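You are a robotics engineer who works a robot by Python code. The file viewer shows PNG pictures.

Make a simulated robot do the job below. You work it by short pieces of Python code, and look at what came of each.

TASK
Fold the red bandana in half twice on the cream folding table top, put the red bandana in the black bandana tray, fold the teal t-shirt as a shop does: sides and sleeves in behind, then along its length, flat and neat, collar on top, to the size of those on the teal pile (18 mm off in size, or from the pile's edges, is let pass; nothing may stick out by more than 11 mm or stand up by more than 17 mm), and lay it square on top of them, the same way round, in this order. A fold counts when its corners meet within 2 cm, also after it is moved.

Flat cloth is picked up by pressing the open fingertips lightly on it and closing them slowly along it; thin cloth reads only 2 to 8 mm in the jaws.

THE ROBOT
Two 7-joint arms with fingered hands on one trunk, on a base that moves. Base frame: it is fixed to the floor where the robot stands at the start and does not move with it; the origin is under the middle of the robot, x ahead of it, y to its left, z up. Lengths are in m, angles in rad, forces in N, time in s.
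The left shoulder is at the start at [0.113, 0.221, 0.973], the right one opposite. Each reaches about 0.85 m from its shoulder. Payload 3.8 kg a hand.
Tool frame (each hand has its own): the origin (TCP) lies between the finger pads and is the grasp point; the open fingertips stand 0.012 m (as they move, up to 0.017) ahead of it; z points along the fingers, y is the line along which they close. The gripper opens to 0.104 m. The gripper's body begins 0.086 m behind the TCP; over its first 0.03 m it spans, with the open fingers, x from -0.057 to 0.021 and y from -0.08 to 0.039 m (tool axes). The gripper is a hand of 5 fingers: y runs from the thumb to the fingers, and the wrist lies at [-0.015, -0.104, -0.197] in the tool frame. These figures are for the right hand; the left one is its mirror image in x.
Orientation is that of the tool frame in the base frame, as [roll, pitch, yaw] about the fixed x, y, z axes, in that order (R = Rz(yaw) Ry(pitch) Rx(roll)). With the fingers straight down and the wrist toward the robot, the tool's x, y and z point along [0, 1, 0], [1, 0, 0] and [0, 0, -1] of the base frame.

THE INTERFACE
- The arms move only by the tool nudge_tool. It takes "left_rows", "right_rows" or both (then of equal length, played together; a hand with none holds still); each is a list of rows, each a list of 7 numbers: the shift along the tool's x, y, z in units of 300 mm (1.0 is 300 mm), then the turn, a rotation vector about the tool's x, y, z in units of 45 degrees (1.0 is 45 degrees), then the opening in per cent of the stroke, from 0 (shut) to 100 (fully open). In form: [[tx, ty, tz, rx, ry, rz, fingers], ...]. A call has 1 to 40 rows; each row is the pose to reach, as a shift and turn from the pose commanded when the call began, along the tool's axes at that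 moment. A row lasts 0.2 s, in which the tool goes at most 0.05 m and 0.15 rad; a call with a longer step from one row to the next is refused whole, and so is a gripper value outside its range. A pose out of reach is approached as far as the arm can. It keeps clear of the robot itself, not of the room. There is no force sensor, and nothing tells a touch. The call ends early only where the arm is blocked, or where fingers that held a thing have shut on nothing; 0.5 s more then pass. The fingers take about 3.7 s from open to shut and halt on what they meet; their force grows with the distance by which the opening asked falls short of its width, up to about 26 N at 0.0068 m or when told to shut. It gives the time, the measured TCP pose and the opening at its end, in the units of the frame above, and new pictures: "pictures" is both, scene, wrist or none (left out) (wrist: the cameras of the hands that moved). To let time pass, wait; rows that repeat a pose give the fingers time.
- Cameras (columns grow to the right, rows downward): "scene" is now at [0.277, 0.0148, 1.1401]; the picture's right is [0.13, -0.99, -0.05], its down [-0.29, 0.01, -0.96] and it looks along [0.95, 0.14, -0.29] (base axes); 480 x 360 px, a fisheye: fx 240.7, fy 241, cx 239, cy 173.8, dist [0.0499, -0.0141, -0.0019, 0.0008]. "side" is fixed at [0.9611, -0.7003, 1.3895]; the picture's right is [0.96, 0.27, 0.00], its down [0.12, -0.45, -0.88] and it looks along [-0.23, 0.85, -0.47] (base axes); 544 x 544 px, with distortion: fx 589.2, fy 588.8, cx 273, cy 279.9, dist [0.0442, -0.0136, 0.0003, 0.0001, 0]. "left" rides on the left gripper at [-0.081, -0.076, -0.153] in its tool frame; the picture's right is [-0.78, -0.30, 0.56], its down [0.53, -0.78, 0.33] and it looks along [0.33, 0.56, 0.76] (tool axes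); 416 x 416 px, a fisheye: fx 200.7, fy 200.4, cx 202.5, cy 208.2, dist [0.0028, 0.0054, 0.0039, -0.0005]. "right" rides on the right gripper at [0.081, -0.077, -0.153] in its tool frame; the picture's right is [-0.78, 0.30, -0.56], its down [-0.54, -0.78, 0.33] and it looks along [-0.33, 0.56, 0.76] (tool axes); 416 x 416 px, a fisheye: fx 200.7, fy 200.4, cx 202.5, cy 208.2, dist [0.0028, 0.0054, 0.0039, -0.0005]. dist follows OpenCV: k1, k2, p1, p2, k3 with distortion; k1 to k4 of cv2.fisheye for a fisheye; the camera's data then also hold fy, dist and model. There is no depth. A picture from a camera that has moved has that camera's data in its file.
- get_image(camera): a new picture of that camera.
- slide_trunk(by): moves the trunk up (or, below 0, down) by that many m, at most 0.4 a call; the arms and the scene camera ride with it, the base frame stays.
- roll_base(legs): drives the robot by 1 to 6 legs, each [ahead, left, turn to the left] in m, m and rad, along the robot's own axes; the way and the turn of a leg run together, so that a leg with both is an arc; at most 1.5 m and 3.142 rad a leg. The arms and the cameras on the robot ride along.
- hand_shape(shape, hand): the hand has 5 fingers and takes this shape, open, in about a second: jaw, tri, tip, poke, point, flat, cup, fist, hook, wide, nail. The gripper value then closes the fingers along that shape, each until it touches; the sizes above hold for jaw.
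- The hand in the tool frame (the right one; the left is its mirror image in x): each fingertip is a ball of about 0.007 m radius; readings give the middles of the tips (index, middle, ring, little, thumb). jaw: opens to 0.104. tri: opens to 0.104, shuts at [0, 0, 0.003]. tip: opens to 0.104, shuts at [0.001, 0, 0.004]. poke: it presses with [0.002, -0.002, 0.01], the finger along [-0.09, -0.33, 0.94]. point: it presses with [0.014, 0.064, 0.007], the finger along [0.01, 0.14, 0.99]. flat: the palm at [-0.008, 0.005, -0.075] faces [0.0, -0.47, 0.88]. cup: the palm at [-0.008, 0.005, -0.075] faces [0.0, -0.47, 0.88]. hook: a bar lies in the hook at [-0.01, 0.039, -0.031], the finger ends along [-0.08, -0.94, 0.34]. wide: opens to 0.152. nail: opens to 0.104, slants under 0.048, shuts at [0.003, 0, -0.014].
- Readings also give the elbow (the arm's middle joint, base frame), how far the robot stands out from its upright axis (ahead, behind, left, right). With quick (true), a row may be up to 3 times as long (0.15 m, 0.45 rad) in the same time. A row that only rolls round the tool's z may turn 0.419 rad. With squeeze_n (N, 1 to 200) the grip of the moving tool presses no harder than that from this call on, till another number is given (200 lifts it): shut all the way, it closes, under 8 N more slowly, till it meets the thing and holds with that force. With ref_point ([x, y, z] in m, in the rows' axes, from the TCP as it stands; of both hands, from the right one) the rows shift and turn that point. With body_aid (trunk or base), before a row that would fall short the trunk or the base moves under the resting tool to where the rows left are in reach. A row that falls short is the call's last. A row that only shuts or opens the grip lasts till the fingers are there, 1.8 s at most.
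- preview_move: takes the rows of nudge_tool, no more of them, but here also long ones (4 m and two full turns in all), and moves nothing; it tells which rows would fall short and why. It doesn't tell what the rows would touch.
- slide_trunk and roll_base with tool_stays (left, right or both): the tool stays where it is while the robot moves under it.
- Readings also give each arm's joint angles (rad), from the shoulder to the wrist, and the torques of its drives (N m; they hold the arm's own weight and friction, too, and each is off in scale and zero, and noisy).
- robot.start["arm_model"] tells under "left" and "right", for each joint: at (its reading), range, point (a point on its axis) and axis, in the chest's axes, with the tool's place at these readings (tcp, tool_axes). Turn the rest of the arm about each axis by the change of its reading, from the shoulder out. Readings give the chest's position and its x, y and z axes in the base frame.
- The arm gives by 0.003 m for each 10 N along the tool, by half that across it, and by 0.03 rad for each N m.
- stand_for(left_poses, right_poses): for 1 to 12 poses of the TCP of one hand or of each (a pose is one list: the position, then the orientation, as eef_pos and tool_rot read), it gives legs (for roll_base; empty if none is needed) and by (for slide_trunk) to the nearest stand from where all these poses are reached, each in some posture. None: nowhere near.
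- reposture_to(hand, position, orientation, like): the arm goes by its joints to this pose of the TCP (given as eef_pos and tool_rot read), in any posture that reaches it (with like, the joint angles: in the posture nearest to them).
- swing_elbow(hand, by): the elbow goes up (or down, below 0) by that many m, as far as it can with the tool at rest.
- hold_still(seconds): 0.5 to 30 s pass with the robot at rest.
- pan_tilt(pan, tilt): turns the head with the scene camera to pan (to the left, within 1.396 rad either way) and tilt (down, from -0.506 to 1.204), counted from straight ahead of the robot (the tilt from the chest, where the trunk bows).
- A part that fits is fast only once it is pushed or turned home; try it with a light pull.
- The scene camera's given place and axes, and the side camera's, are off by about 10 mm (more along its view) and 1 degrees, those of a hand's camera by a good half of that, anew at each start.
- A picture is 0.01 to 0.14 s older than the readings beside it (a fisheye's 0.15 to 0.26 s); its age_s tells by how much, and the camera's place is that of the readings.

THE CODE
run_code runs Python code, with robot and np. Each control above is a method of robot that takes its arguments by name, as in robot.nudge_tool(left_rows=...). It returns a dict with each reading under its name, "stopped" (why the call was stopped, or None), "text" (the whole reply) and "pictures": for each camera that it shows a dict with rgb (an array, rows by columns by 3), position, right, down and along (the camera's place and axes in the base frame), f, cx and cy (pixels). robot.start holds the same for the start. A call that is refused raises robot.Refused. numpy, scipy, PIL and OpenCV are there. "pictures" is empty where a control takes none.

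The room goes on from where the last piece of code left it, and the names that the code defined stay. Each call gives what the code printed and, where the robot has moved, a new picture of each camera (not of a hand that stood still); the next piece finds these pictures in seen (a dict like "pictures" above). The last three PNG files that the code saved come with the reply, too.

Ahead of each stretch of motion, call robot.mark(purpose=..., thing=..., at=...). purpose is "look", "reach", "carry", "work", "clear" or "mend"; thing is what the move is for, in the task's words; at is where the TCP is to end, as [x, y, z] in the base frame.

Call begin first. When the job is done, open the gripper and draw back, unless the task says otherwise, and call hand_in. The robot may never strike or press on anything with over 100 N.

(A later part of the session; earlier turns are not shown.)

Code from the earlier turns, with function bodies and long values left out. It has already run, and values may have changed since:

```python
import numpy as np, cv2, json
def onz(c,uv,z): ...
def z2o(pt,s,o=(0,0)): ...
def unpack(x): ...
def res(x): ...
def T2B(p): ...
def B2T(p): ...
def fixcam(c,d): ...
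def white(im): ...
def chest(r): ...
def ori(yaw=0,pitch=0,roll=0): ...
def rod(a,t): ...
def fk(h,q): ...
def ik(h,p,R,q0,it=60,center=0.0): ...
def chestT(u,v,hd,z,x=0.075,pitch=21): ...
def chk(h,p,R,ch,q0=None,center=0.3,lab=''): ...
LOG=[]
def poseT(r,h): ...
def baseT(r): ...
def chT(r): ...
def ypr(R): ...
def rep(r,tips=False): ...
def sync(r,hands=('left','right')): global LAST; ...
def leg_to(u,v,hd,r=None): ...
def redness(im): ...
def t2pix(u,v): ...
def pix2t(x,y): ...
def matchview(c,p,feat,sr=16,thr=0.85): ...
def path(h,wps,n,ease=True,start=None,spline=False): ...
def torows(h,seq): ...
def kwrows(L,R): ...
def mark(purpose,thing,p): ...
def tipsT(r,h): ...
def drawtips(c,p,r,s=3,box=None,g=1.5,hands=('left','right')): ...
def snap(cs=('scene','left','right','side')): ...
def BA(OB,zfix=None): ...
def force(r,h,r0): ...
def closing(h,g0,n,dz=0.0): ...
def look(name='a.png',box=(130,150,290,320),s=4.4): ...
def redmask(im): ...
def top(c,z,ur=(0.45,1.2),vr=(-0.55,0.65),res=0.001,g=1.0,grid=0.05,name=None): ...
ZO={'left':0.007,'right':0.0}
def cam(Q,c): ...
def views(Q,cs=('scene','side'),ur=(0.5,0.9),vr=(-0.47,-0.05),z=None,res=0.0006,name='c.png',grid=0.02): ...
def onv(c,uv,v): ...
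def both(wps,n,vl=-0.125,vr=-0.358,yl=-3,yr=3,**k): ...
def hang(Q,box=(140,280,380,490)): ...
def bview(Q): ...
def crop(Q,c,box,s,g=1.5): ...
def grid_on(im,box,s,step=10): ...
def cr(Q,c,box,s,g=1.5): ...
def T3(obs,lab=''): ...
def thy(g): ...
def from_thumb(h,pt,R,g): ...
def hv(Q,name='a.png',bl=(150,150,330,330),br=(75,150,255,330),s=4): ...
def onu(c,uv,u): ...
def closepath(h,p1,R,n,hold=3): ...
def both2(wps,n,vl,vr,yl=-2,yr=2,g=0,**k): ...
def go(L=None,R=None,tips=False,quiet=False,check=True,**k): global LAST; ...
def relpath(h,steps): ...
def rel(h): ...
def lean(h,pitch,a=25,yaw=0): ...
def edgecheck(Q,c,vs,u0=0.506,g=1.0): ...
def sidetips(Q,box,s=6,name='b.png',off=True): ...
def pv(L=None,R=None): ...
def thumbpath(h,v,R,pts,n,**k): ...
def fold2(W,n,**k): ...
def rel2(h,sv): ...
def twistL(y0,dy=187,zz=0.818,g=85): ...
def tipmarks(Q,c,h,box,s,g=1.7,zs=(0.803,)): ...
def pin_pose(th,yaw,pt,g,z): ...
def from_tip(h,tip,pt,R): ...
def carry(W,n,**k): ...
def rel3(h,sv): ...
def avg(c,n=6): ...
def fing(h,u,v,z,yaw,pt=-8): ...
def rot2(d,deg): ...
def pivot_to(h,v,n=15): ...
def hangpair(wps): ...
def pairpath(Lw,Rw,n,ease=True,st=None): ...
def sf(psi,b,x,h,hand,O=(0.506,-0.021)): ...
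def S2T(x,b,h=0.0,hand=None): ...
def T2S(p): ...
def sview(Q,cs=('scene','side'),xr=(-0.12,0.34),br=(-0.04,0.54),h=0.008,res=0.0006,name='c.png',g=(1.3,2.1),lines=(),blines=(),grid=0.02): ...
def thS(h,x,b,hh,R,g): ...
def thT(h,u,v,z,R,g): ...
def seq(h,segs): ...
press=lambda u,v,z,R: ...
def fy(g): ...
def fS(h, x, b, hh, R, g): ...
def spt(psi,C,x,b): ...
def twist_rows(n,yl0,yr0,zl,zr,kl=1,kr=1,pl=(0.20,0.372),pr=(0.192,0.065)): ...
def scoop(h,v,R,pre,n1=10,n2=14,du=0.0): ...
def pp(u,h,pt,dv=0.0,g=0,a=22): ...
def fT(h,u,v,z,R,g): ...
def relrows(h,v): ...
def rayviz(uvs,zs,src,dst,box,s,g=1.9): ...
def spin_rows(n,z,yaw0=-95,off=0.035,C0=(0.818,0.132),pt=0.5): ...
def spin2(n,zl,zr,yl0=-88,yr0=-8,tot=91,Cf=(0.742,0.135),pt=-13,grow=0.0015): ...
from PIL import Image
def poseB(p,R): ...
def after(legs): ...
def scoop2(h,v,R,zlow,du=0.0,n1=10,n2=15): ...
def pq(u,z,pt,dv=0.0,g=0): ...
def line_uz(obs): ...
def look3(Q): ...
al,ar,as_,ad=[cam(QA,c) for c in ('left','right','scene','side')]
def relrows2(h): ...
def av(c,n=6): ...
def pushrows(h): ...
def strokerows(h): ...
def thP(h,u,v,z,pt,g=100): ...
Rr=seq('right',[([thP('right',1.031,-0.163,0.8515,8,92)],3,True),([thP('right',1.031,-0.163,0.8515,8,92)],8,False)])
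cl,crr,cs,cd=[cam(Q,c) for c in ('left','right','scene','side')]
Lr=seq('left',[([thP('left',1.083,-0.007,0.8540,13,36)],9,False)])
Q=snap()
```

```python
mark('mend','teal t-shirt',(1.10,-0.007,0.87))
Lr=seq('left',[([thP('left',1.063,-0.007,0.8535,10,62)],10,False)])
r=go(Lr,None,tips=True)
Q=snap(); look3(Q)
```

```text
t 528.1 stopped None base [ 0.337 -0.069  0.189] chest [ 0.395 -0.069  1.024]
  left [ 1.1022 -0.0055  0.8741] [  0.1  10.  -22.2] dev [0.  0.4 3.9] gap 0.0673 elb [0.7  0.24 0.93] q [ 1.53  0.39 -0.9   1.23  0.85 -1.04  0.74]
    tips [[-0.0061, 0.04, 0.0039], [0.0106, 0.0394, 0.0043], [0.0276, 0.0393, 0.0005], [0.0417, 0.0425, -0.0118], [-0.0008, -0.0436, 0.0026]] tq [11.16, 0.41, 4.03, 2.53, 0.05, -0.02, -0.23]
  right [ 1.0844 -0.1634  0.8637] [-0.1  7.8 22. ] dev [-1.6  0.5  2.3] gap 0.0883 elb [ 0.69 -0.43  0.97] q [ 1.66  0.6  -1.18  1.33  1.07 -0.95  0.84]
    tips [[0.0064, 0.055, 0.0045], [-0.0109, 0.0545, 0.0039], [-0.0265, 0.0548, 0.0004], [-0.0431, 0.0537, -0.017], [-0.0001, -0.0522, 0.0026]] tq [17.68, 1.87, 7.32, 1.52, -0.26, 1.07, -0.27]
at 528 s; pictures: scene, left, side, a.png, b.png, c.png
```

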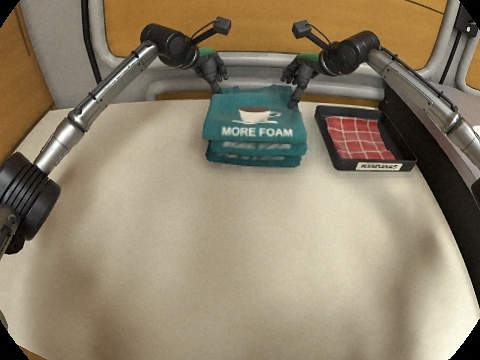

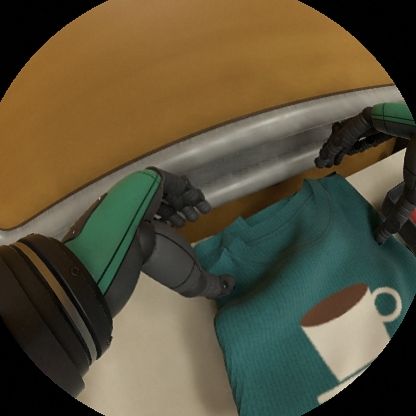

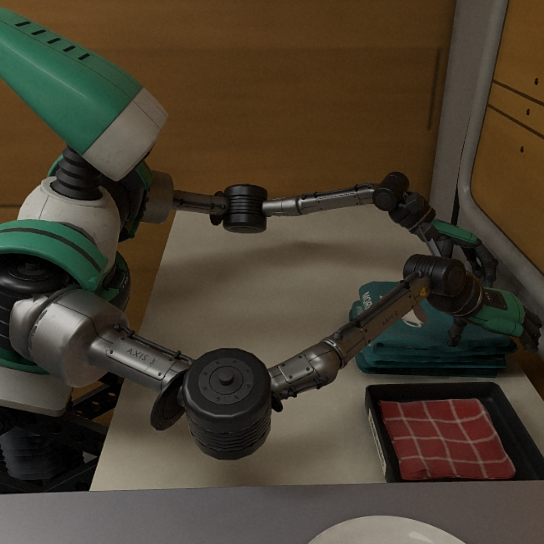

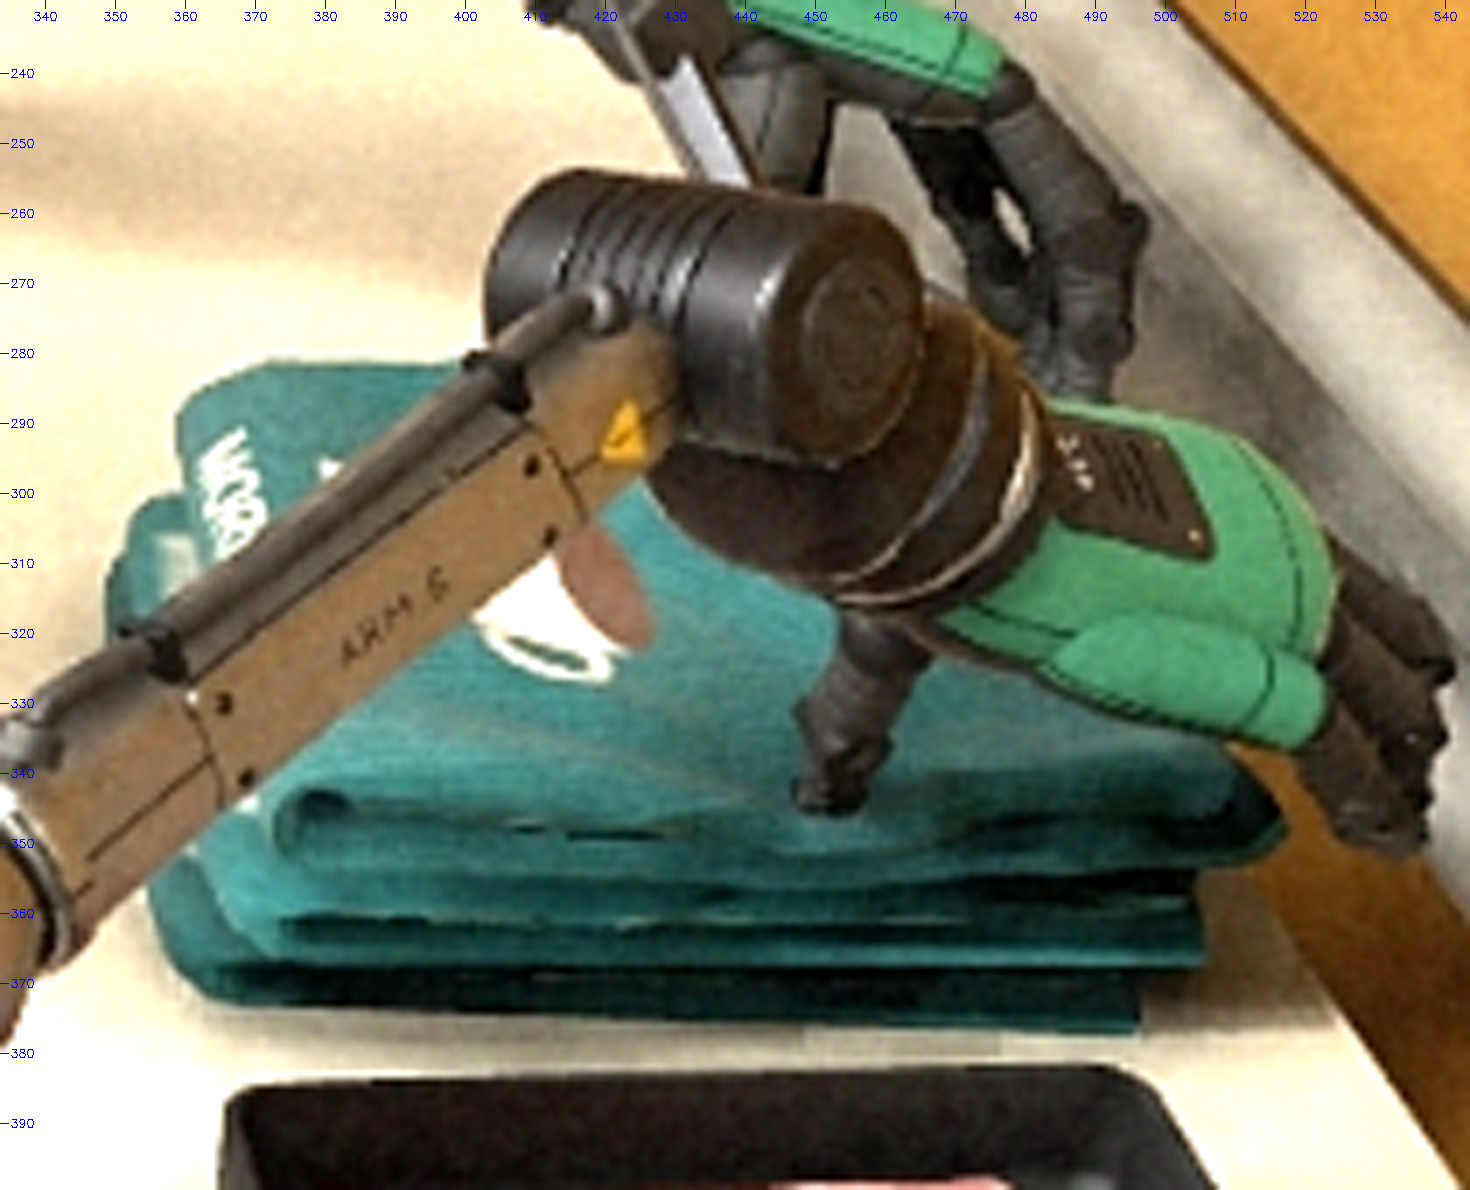

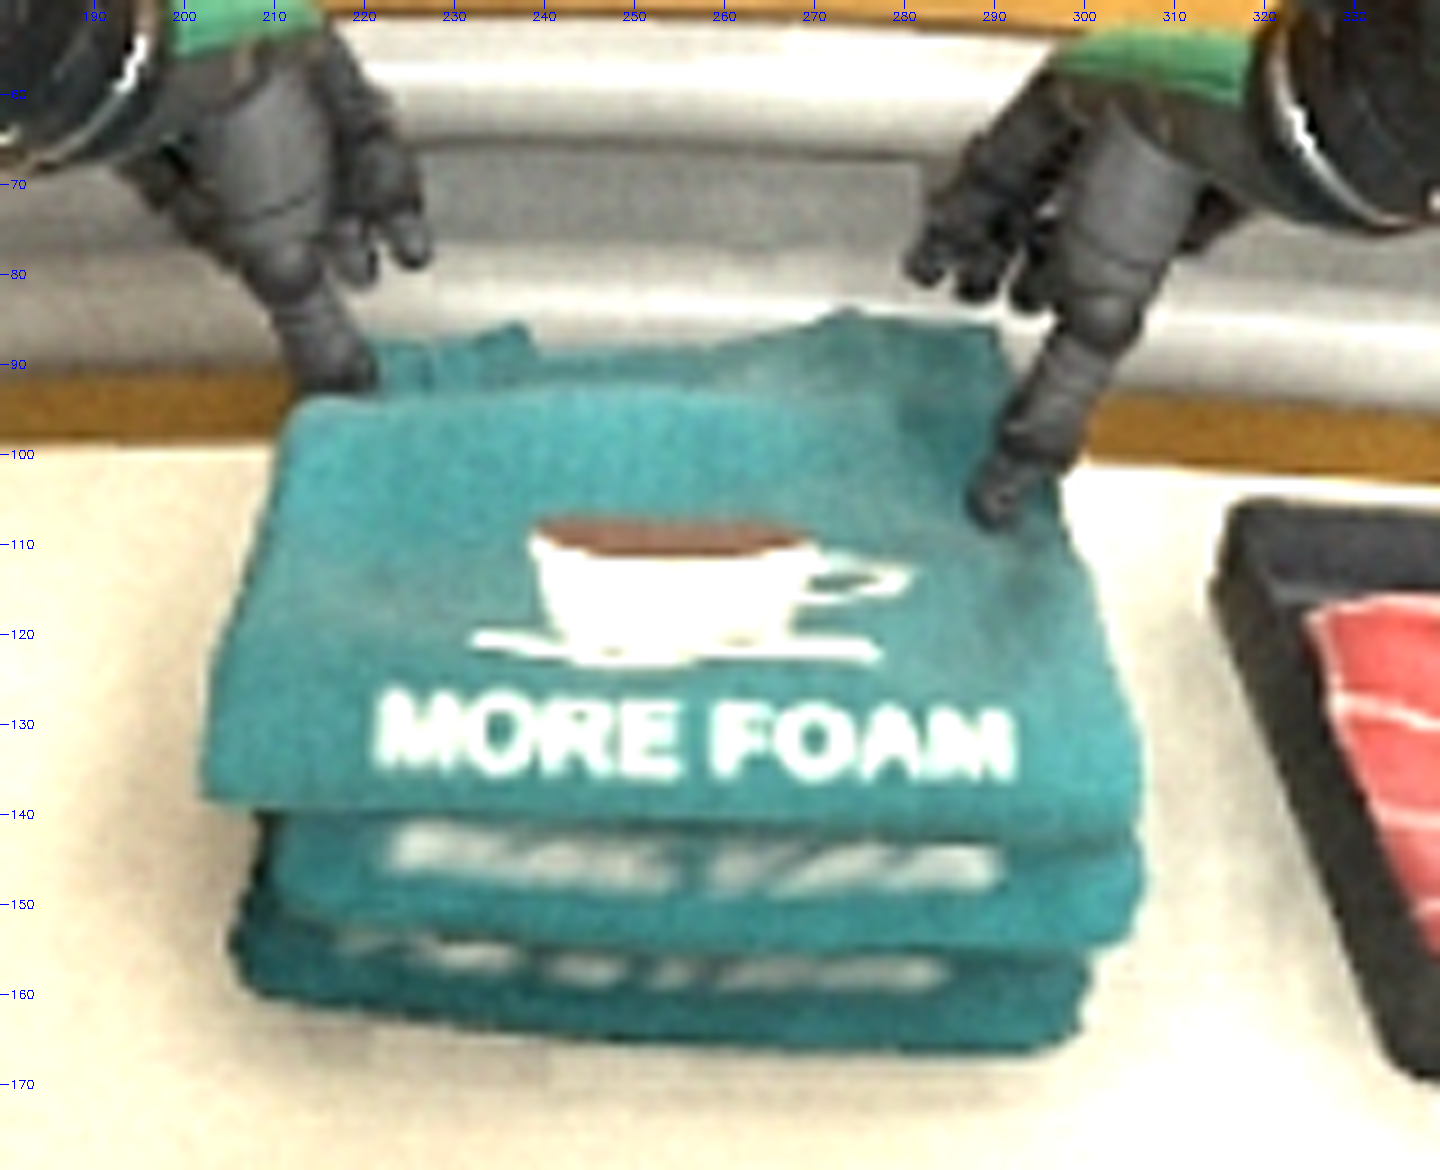

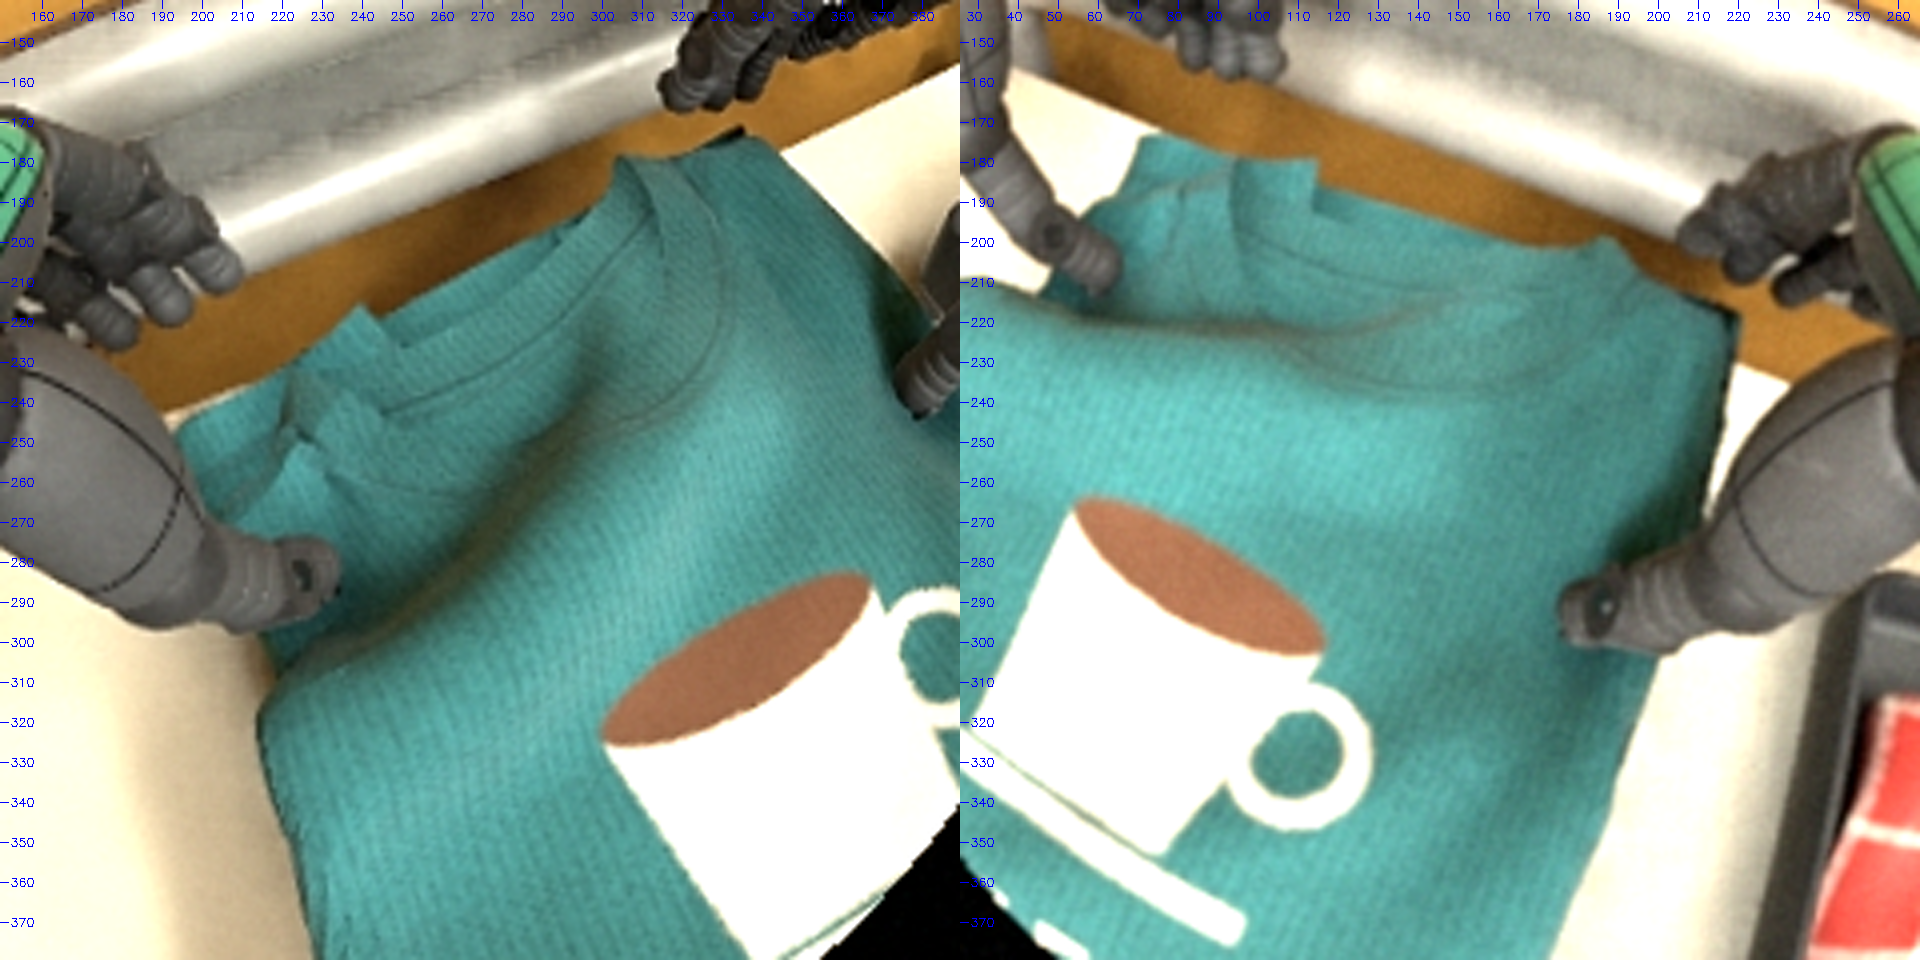

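```python
Lr=path('left',[thP('left',1.061,-0.007,0.885,9,58),thP('left',1.055,-0.012,0.925,9,50)],9)
Rr=path('right',[thP('right',1.031,-0.163,0.885,8,84),thP('right',1.040,-0.158,0.925,9,55)],9)
mark('clear','teal t-shirt',Rr[-1][0])
r=go(Lr,Rr,tips=True)
Q=snap(); Q_lift=Q; look3(Q)
```

```text
t 530.9 stopped None base [ 0.337 -0.069  0.189] chest [ 0.396 -0.069  1.023]
  left [ 1.0877 -0.0112  0.9412] [  0.    9.3 -22.1] dev [-0.4 -0.3  1.1] gap 0.0526 elb [0.71 0.24 0.96] q [ 1.65  0.39 -0.88  1.26  0.9  -1.18  0.77]
    tips [[-0.0063, 0.0326, 0.0039], [0.0112, 0.0338, 0.0046], [0.0269, 0.0335, 0.0013], [0.0426, 0.0363, -0.0124], [-0.0004, -0.0346, 0.0032]] tq [13.94, -0.37, 6.01, 2.61, -0.23, 0.76, 0.0]
  right [ 1.0752 -0.1592  0.9346] [-0.2  9.  22. ] dev [-0.5 -0.1  1.1] gap 0.0522 elb [ 0.69 -0.43  0.99] q [ 1.77  0.6  -1.14  1.38  1.11 -1.06  0.86]
    tips [[0.0061, 0.0332, 0.0034], [-0.0111, 0.0348, 0.004], [-0.0278, 0.0365, 0.0005], [-0.043, 0.0366, -0.0117], [0.0016, -0.0322, 0.003]] tq [18.81, 0.28, 8.51, 1.63, -0.21, 1.45, -0.01]
at 531 s; pictures: scene, right, left, side, a.png, b.png, c.png
```

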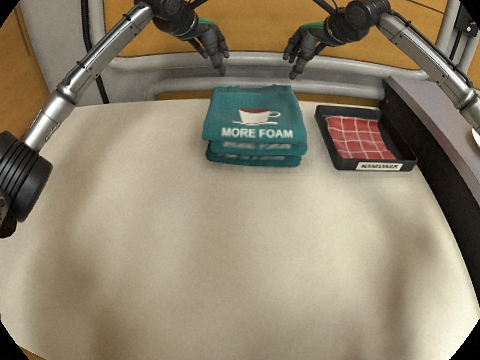

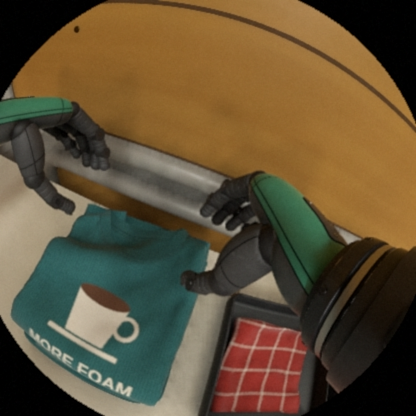

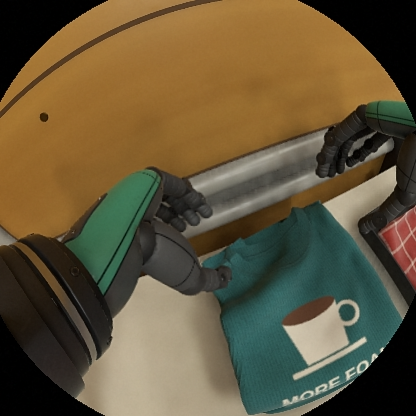

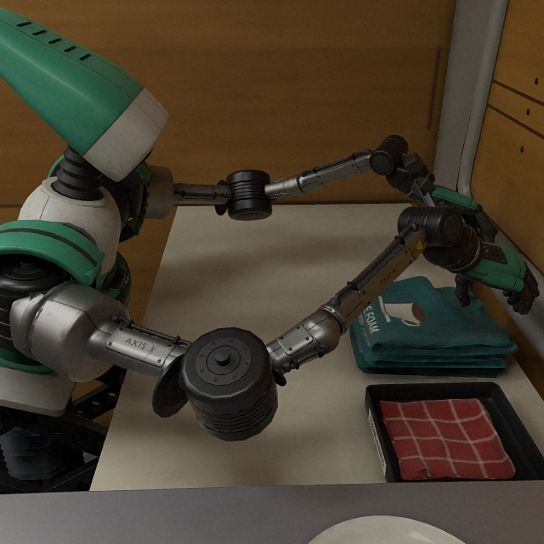

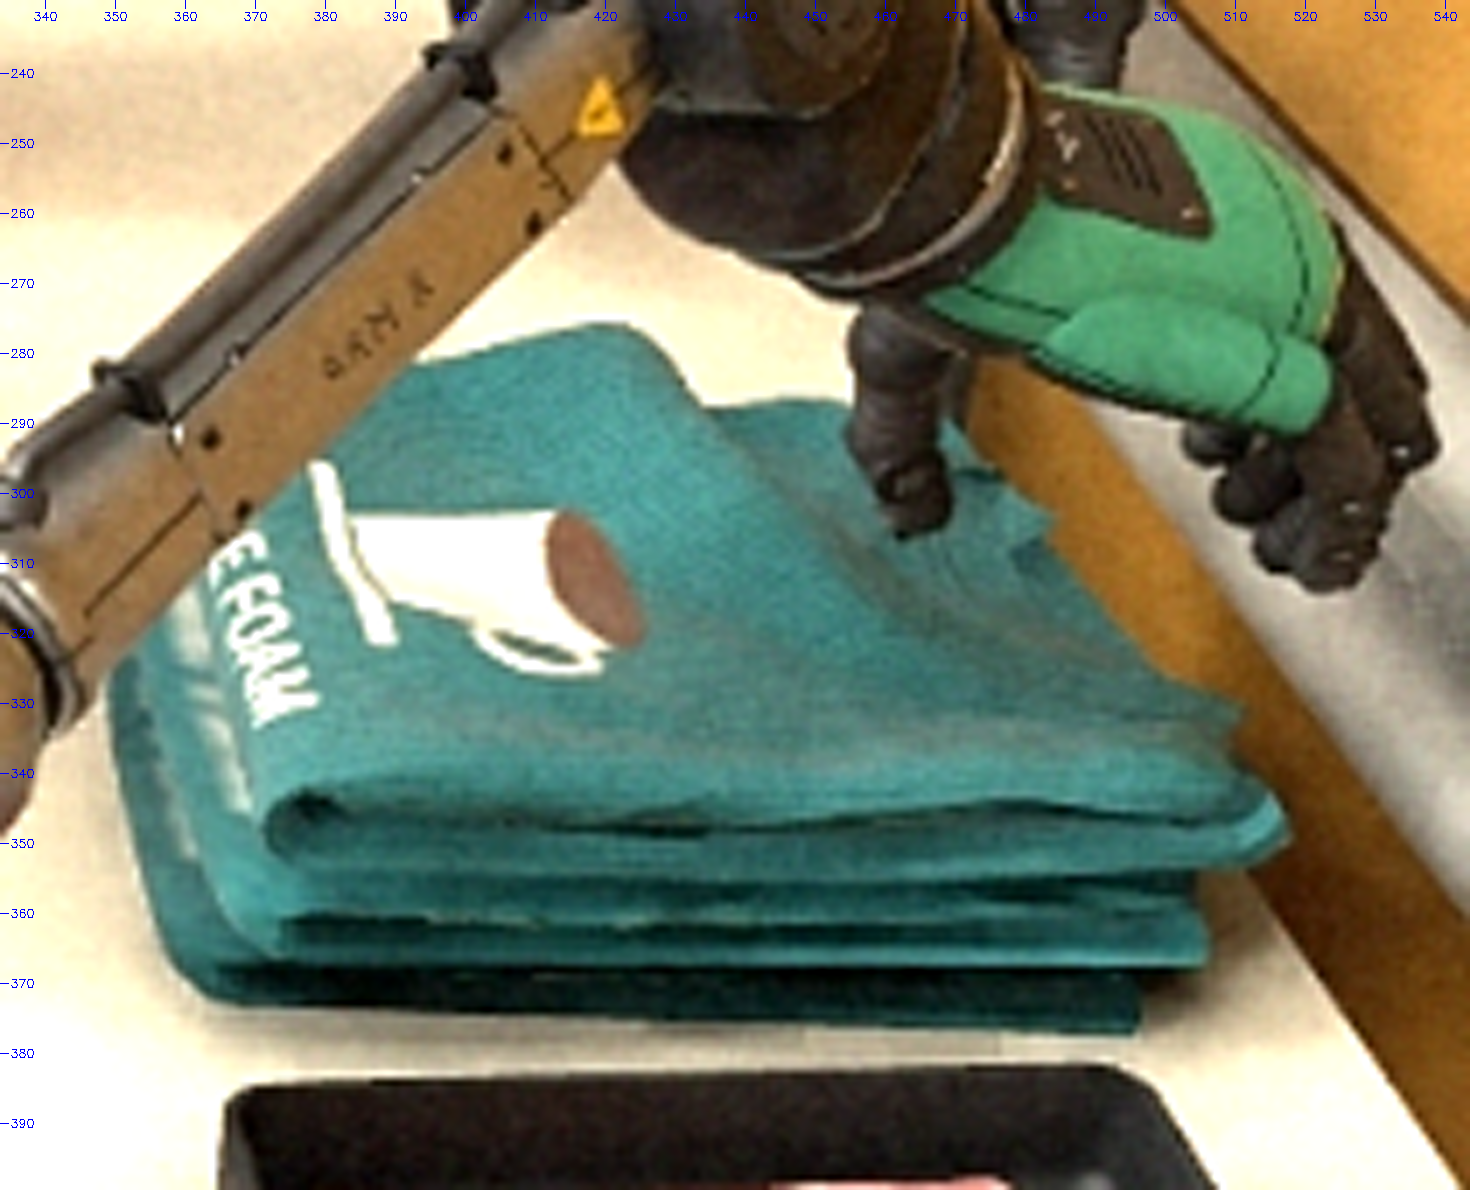

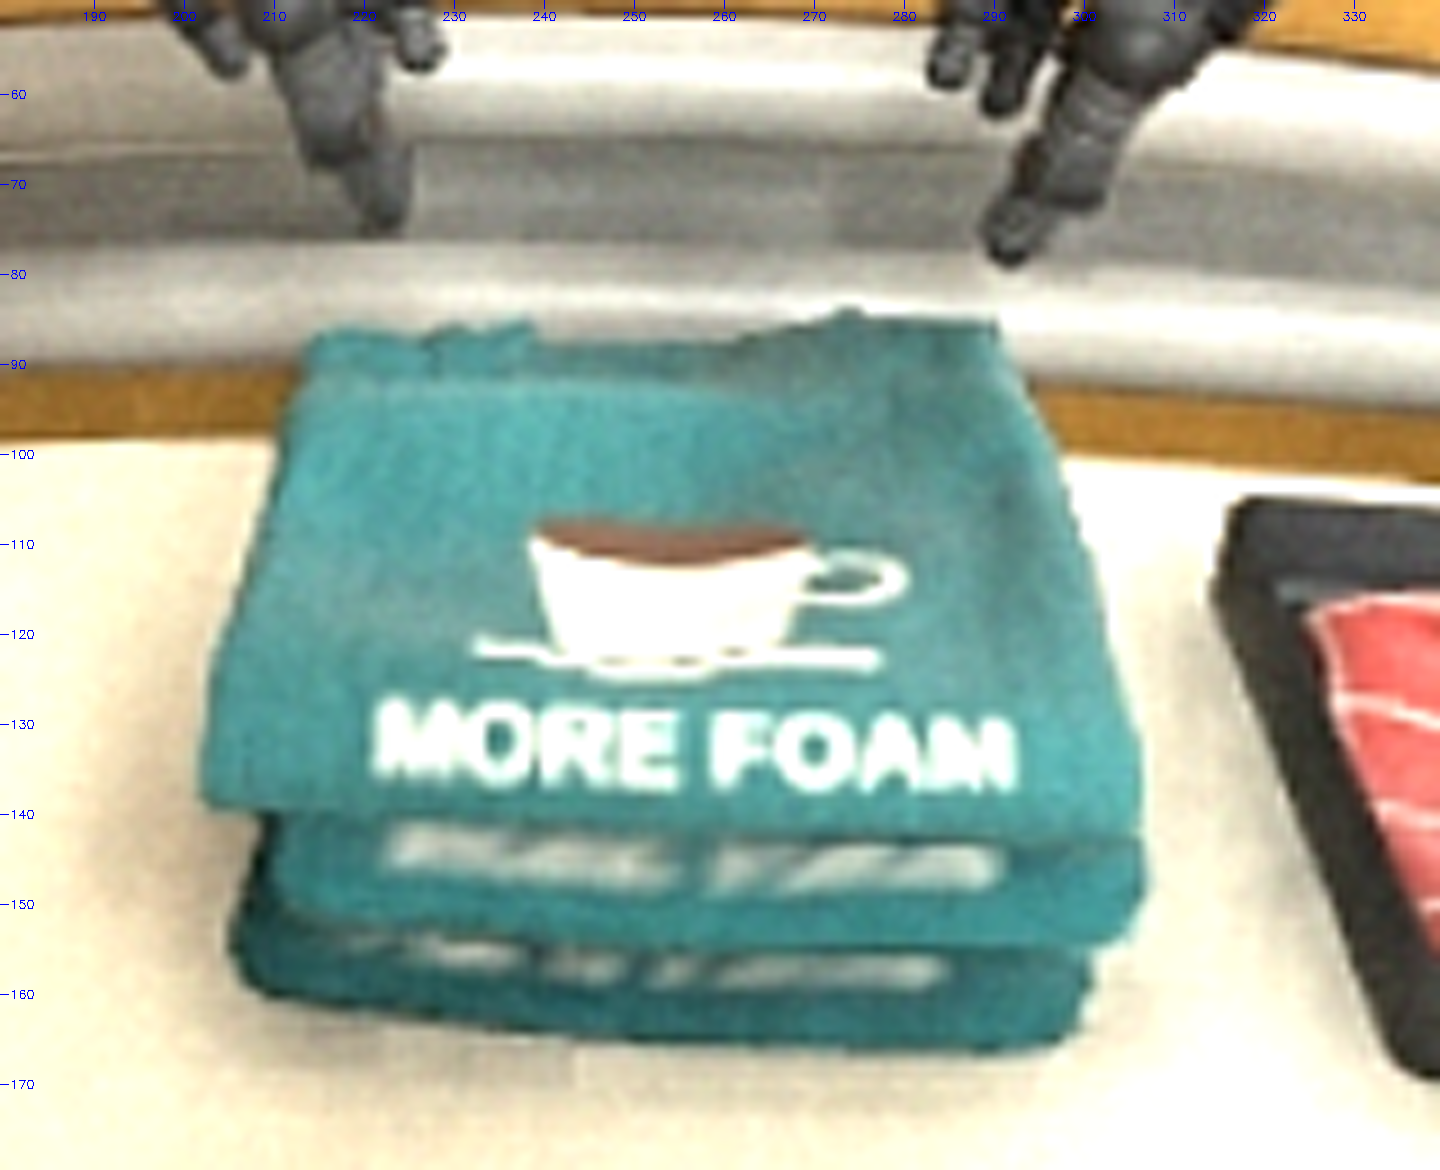

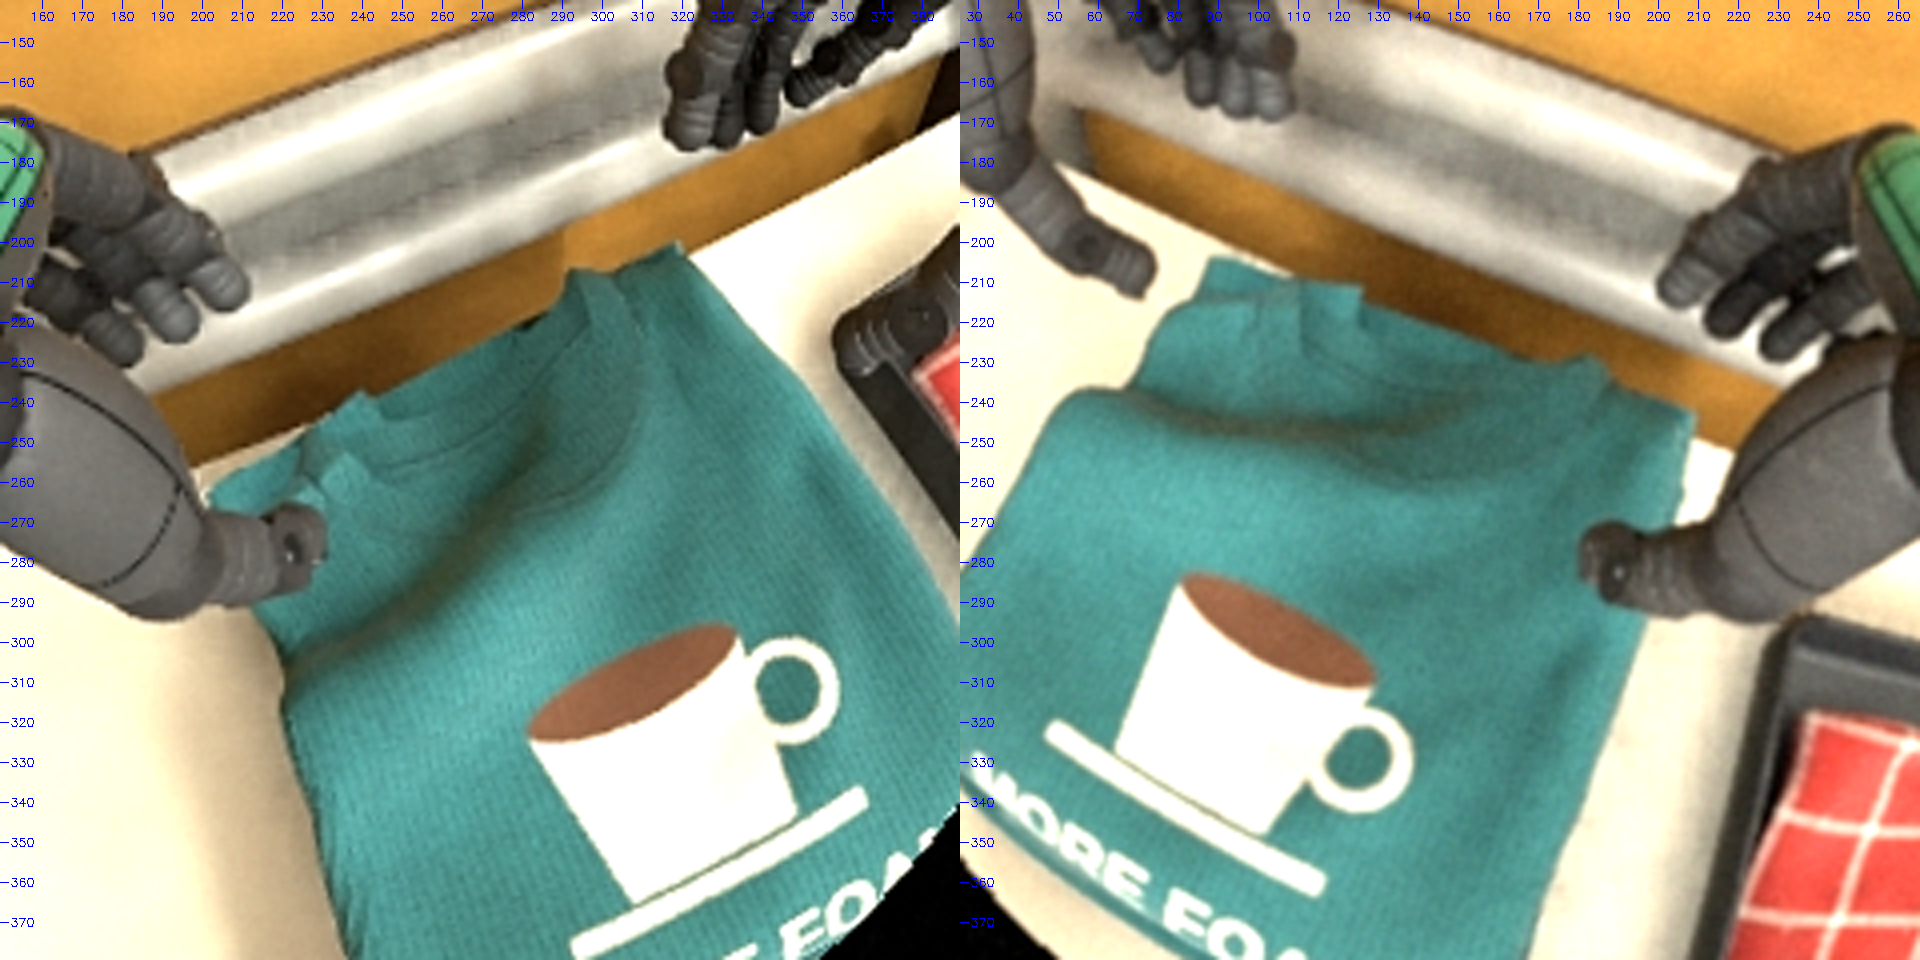

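```python
cl,crr,cs,cd=[cam(Q,c) for c in ('left','right','scene','side')]
T3([(cl,(292,206.5)),(crr,(183,228.5)),(cd,(511.5,331))],'R collar tip')
T3([(cl,(230,243)),(crr,(111,209.5))],'L collar tip')
T3([(cl,(239.5,237)),(crr,(126,211)),(cd,(484,303.5))],'L tab')
T3([(cl,(201,263.5)),(crr,(88.5,203))],'L hem')
T3([(cl,(319,200)),(crr,(209.5,242.5)),(cd,(518,349))],'R hem')
T3([(cs,(306.3,141)),(cd,(371.5,349))],'my R spine')
for uv in [(202,138.5),(225,139.5),(255,140.5),(285,142),(305,142)]: print('mine',uv,B2T(onz(cs,uv,0.846)).round(4))
for uv in [(211,150.5),(232,153),(260,154),(290,154.5),(304,154)]: print('top',uv,B2T(onz(cs,uv,0.823)).round(4))
for uv in [(208,160),(232,163.5),(260,165.5),(290,166.5)]: print('bot',uv,B2T(onz(cs,uv,0.803)).round(4))
print('left edges',[B2T(onz(cs,uv,z)).round(4) for uv,z in [((202,134),0.858),((209.5,147),0.83),((205,155),0.81)]])
print('right edges',[B2T(onz(cs,uv,z)).round(4) for uv,z in [((306.5,137),0.858),((307,148),0.83),((300.5,160),0.81)]])
T3([(cs,(290.5,148.5)),(cd,(369,346))],'pile text R'); T3([(as_,(293,150)),(ad,(370,348))],'pile text R before')
print([B2T(onz(c,uv,0.838)).round(4) for c,uv in ((cs,(222.5,145.5)),(as_,(224.5,147.5)),(cs,(290.5,147.5)),(as_,(293,148)))])
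for uv in [(506,367),(496,377),(504.5,358)]: print(uv,np.round(onv(cd,uv,-0.182),4))
```

```text
R collar tip [ 1.1369 -0.1353  0.8581] [array([-0.2, -0.1]), array([ 0.6, -0.7]), array([-1. ,  0.4])]
L collar tip [ 1.1116 -0.0308  0.8715] [array([0.4, 1.4]), array([ 0.6, -1.2])]
L tab [ 1.1245 -0.0466  0.8595] [array([ 0. , -0.4]), array([-0.3,  0.2]), array([0. , 0.1])]
L hem [1.1098 0.0138 0.8586] [array([-0.2, -1.1]), array([-0.5,  0.8])]
R hem [ 1.1305 -0.1803  0.8548] [array([-1.1, -0.4]), array([0.9, 0.7]), array([-0.7, -0.2])]
my R spine [ 0.9026 -0.1743  0.8549] [array([0.1, 0.4]), array([ 0.3, -0.4])]
mine (202, 138.5) [0.9174 0.0201 0.846 ]
mine (225, 139.5) [ 0.9145 -0.0239  0.846 ]
mine (255, 140.5) [ 0.9125 -0.0799  0.846 ]
mine (285, 142) [ 0.91   -0.1361  0.846 ]
mine (305, 142) [ 0.9117 -0.175   0.846 ]
top (211, 150.5) [0.9092 0.0038 0.823 ]
top (232, 153) [ 0.9025 -0.037   0.823 ]
top (260, 154) [ 0.9007 -0.09    0.823 ]
top (290, 154.5) [ 0.9009 -0.1477  0.823 ]
top (304, 154) [ 0.9033 -0.1758  0.823 ]
bot (208, 160) [0.9035 0.0109 0.803 ]
bot (232, 163.5) [ 0.8944 -0.0369  0.803 ]
bot (260, 165.5) [ 0.89   -0.0908  0.803 ]
bot (290, 166.5) [ 0.8885 -0.1491  0.803 ]
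left edges [array([0.9157, 0.0186, 0.858 ]), array([0.9113, 0.0064, 0.83  ]), array([0.9104, 0.017 , 0.81  ])]
right edges [array([ 0.9118, -0.1757,  0.858 ]), array([ 0.9132, -0.1823,  0.83  ]), array([ 0.9   , -0.1706,  0.81  ])]
pile text R [ 0.9031 -0.146   0.8388] [array([-0.3, -1. ]), array([-0.8,  0.9])]
pile text R before [ 0.9033 -0.1509  0.8374] [array([-0.5, -1.5]), array([-1.2,  1.4])]
[array([ 0.9065, -0.0193,  0.838 ]), array([ 0.9022, -0.0232,  0.838 ]), array([ 0.9039, -0.1469,  0.838 ]), array([ 0.9041, -0.1518,  0.838 ])]
(506, 367) [ 1.1182 -0.182   0.8212]
(496, 377) [ 1.1057 -0.182   0.8017]
(504.5, 358) [ 1.1126 -0.182   0.8387]
at 531 s; pictures: none, as the robot has not moved
```

```python
def armpts(r,h):
    cp,cR=chT(r); q=np.array(r[h+'_joint angles']); p,R=poseT(r,h)
    _,_,pts=ik(h,cR.T@(p-cp),cR.T@R,q,center=0.0)
    return [cp+cR@x for x in pts]
def swiv(r,h):
    P=armpts(r,h); S_,E,Wr=P[1],B2T(np.array(r[h+'_elbow'])),P[5]
    ax=(Wr-S_)/np.linalg.norm(Wr-S_); o=(E-S_)-ax*((E-S_)@ax); up=np.array([0,0,1.])-ax*ax[2]; up/=np.linalg.norm(up)
    return np.degrees(np.arcsin(o@up/np.linalg.norm(o))).round(1),np.linalg.norm(o).round(3),np.linalg.norm(Wr-S_).round(3),E.round(2)
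for r_ in LOG[-17:]:
    print(swiv(r_,'left'),swiv(r_,'right'))
from scipy.optimize import least_squares
def pairpose(h,T,F,a=19):
    s=1 if h=='right' else -1
    def mk(x):
        R=lean(h,x[0],a,x[1]); g=x[2]
        th=np.array([0,-0.008-0.052*g/100,0.003]); fm=np.array([-0.019*s,0.0075+0.052*g/100,0.0022])
        p=np.array(T)+[0,0,ZO[h]]-R@th; return p,R,g,p+R@fm-[0,0,ZO[h]]
    x=least_squares(lambda x:(mk(x)[3]-np.array(F))*1000,[30,0,45]).x
    p,R,g,_=mk(x); return (p,R,float(g)),x.round(1)
for h,T,F in [('left',(0.890,-0.020,0.826),(0.946,-0.002,0.8525)),('left',(0.892,-0.020,0.826),(0.932,-0.007,0.8525)),('right',(0.886,-0.138,0.826),(0.940,-0.156,0.8525)),('right',(0.888,-0.138,0.826),(0.932,-0.161,0.8525))]:
    print(h,pairpose(h,T,F)[1],pairpose(h,T,F)[0][0].round(3))
```

```text
(np.float64(-57.4), np.float64(0.239), np.float64(0.397), array([0.38, 0.41, 0.94])) (np.float64(-51.2), np.float64(0.227), np.float64(0.425), array([ 0.43, -0.2 ,  0.95]))
(np.float64(-46.6), np.float64(0.233), np.float64(0.412), array([0.41, 0.36, 0.97])) (np.float64(-47.5), np.float64(0.237), np.float64(0.402), array([ 0.4 , -0.3 ,  0.96]))
(np.float64(-46.6), np.float64(0.233), np.float64(0.411), array([0.41, 0.36, 0.97])) (np.float64(-17.7), np.float64(0.237), np.float64(0.403), array([ 0.36, -0.37,  1.05]))
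(np.float64(-46.7), np.float64(0.233), np.float64(0.412), array([0.62, 0.25, 0.97])) (np.float64(-17.8), np.float64(0.238), np.float64(0.402), array([ 0.56, -0.48,  1.05]))
(np.float64(-46.5), np.float64(0.232), np.float64(0.411), array([0.71, 0.25, 0.97])) (np.float64(-17.5), np.float64(0.237), np.float64(0.403), array([ 0.65, -0.48,  1.05]))
(np.float64(-40.6), np.float64(0.17), np.float64(0.52), array([0.71, 0.23, 1.  ])) (np.float64(-22.6), np.float64(0.178), np.float64(0.51), array([ 0.69, -0.43,  1.03]))
(np.float64(-42.7), np.float64(0.078), np.float64(0.603), array([0.73, 0.17, 1.  ])) (np.float64(-23.9), np.float64(0.089), np.float64(0.597), array([ 0.72, -0.35,  1.01]))
(np.float64(-39.6), np.float64(0.086), np.float64(0.598), array([0.72, 0.18, 1.  ])) (np.float64(-23.1), np.float64(0.097), np.float64(0.592), array([ 0.72, -0.35,  1.01]))
(np.float64(-36.9), np.float64(0.106), np.float64(0.586), array([0.72, 0.19, 0.98])) (np.float64(-22.5), np.float64(0.114), np.float64(0.579), array([ 0.72, -0.37,  1.  ]))
(np.float64(-37.3), np.float64(0.128), np.float64(0.568), array([0.71, 0.22, 0.97])) (np.float64(-21.6), np.float64(0.128), np.float64(0.567), array([ 0.71, -0.39,  0.99]))
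(np.float64(-34.1), np.float64(0.161), np.float64(0.534), array([0.7 , 0.25, 0.94])) (np.float64(-18.0), np.float64(0.17), np.float64(0.522), array([ 0.69, -0.43,  0.97]))
(np.float64(-34.4), np.float64(0.16), np.float64(0.535), array([0.7 , 0.25, 0.93])) (np.float64(-18.4), np.float64(0.167), np.float64(0.525), array([ 0.69, -0.43,  0.97]))
(np.float64(-35.0), np.float64(0.15), np.float64(0.546), array([0.7 , 0.24, 0.94])) (np.float64(-18.5), np.float64(0.168), np.float64(0.525), array([ 0.69, -0.43,  0.97]))
(np.float64(-34.9), np.float64(0.156), np.float64(0.539), array([0.7 , 0.25, 0.93])) (np.float64(-18.4), np.float64(0.168), np.float64(0.524), array([ 0.69, -0.43,  0.96]))
(np.float64(-34.8), np.float64(0.156), np.float64(0.539), array([0.7 , 0.25, 0.93])) (np.float64(-18.3), np.float64(0.168), np.float64(0.524), array([ 0.69, -0.43,  0.97]))
(np.float64(-35.1), np.float64(0.154), np.float64(0.542), array([0.7 , 0.24, 0.93])) (np.float64(-18.3), np.float64(0.168), np.float64(0.525), array([ 0.69, -0.43,  0.97]))
(np.float64(-34.7), np.float64(0.158), np.float64(0.536), array([0.71, 0.24, 0.96])) (np.float64(-19.1), np.float64(0.173), np.float64(0.518), array([ 0.69, -0.43,  0.99]))
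left [30.4 -0.2 44.4] [ 0.915 -0.019  0.851]
left [41.7 -7.7 29.3] [ 0.907 -0.021  0.851]
right [31.4  0.2 42.6] [ 0.91  -0.139  0.844]
right [35.7 -6.1 36. ] [ 0.908 -0.141  0.844]
at 531 s; pictures: none, as the robot has not moved
```

```python
mark('mend','teal t-shirt',(0.91,-0.08,0.85))
for h,b in (('right',0.115),('left',0.10)):
    r=robot.swing_elbow(hand=h,by=b); LAST=r; LOG.append(r); assert r['stopped'] is None
print(swiv(r,'left'),swiv(r,'right'))
assert swiv(r,'right')[0]>10 and swiv(r,'left')[0]>-5
pL=pairpose('left',(0.874,-0.020,0.852),(0.928,-0.002,0.893))[0]; pR=pairpose('right',(0.871,-0.138,0.852),(0.923,-0.156,0.893))[0]
mL=((0.96,-0.017,0.935),lean('left',24,20),48); mR=((0.955,-0.145,0.928),lean('right',24,20),48)
Lr,Rr=pairpath([mL,pL],[mR,pR],15)
r=go(Lr,Rr,tips=True)
Q=snap()
Image.fromarray(cr(Q,'side',(300,230,544,400),6,2.8)).save('a.png')
Image.fromarray(np.hstack([cr(Q,'left',(150,120,390,360),4,1.8),cr(Q,'right',(26,120,266,360),4,2.0)])).save('c.png')
```

```text
(np.float64(5.0), np.float64(0.157), np.float64(0.537), array([0.69, 0.27, 1.07])) (np.float64(19.8), np.float64(0.173), np.float64(0.518), array([ 0.67, -0.43,  1.11]))
t 537.8 stopped None base [ 0.337 -0.069  0.189] chest [ 0.396 -0.069  1.024]
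  left [ 0.8973 -0.0194  0.8845] [  0.   41.6 -19.2] dev [-0.1 -0.3  0.7] gap 0.0512 elb [0.62 0.37 1.01] q [ 1.91  0.96 -1.81  2.38 -0.05 -1.14  1.93]
    tips [[-0.0058, 0.0321, 0.0036], [0.0115, 0.0324, 0.0039], [0.0279, 0.033, 0.0017], [0.0429, 0.0345, -0.0124], [-0.0004, -0.0346, 0.0032]] tq [8.07, 0.06, 6.54, 0.74, -0.98, -0.04, -0.05]
  right [ 0.8922 -0.139   0.8768] [ 0.  43.1 19.4] dev [-1.1 -0.2  0.1] gap 0.0501 elb [ 0.61 -0.52  1.05] q [ 2.15  1.   -2.12  2.42 -0.14 -1.12  2.11]
    tips [[0.0057, 0.0323, 0.0044], [-0.0111, 0.0317, 0.0037], [-0.0283, 0.0332, 0.0009], [-0.0423, 0.0352, -0.0114], [-0.0001, -0.0331, 0.0027]] tq [12.66, -1.39, 7.69, 0.53, -0.67, -0.05, -0.09]
at 538 s; pictures: scene, right, left, side, a.png, c.png
```

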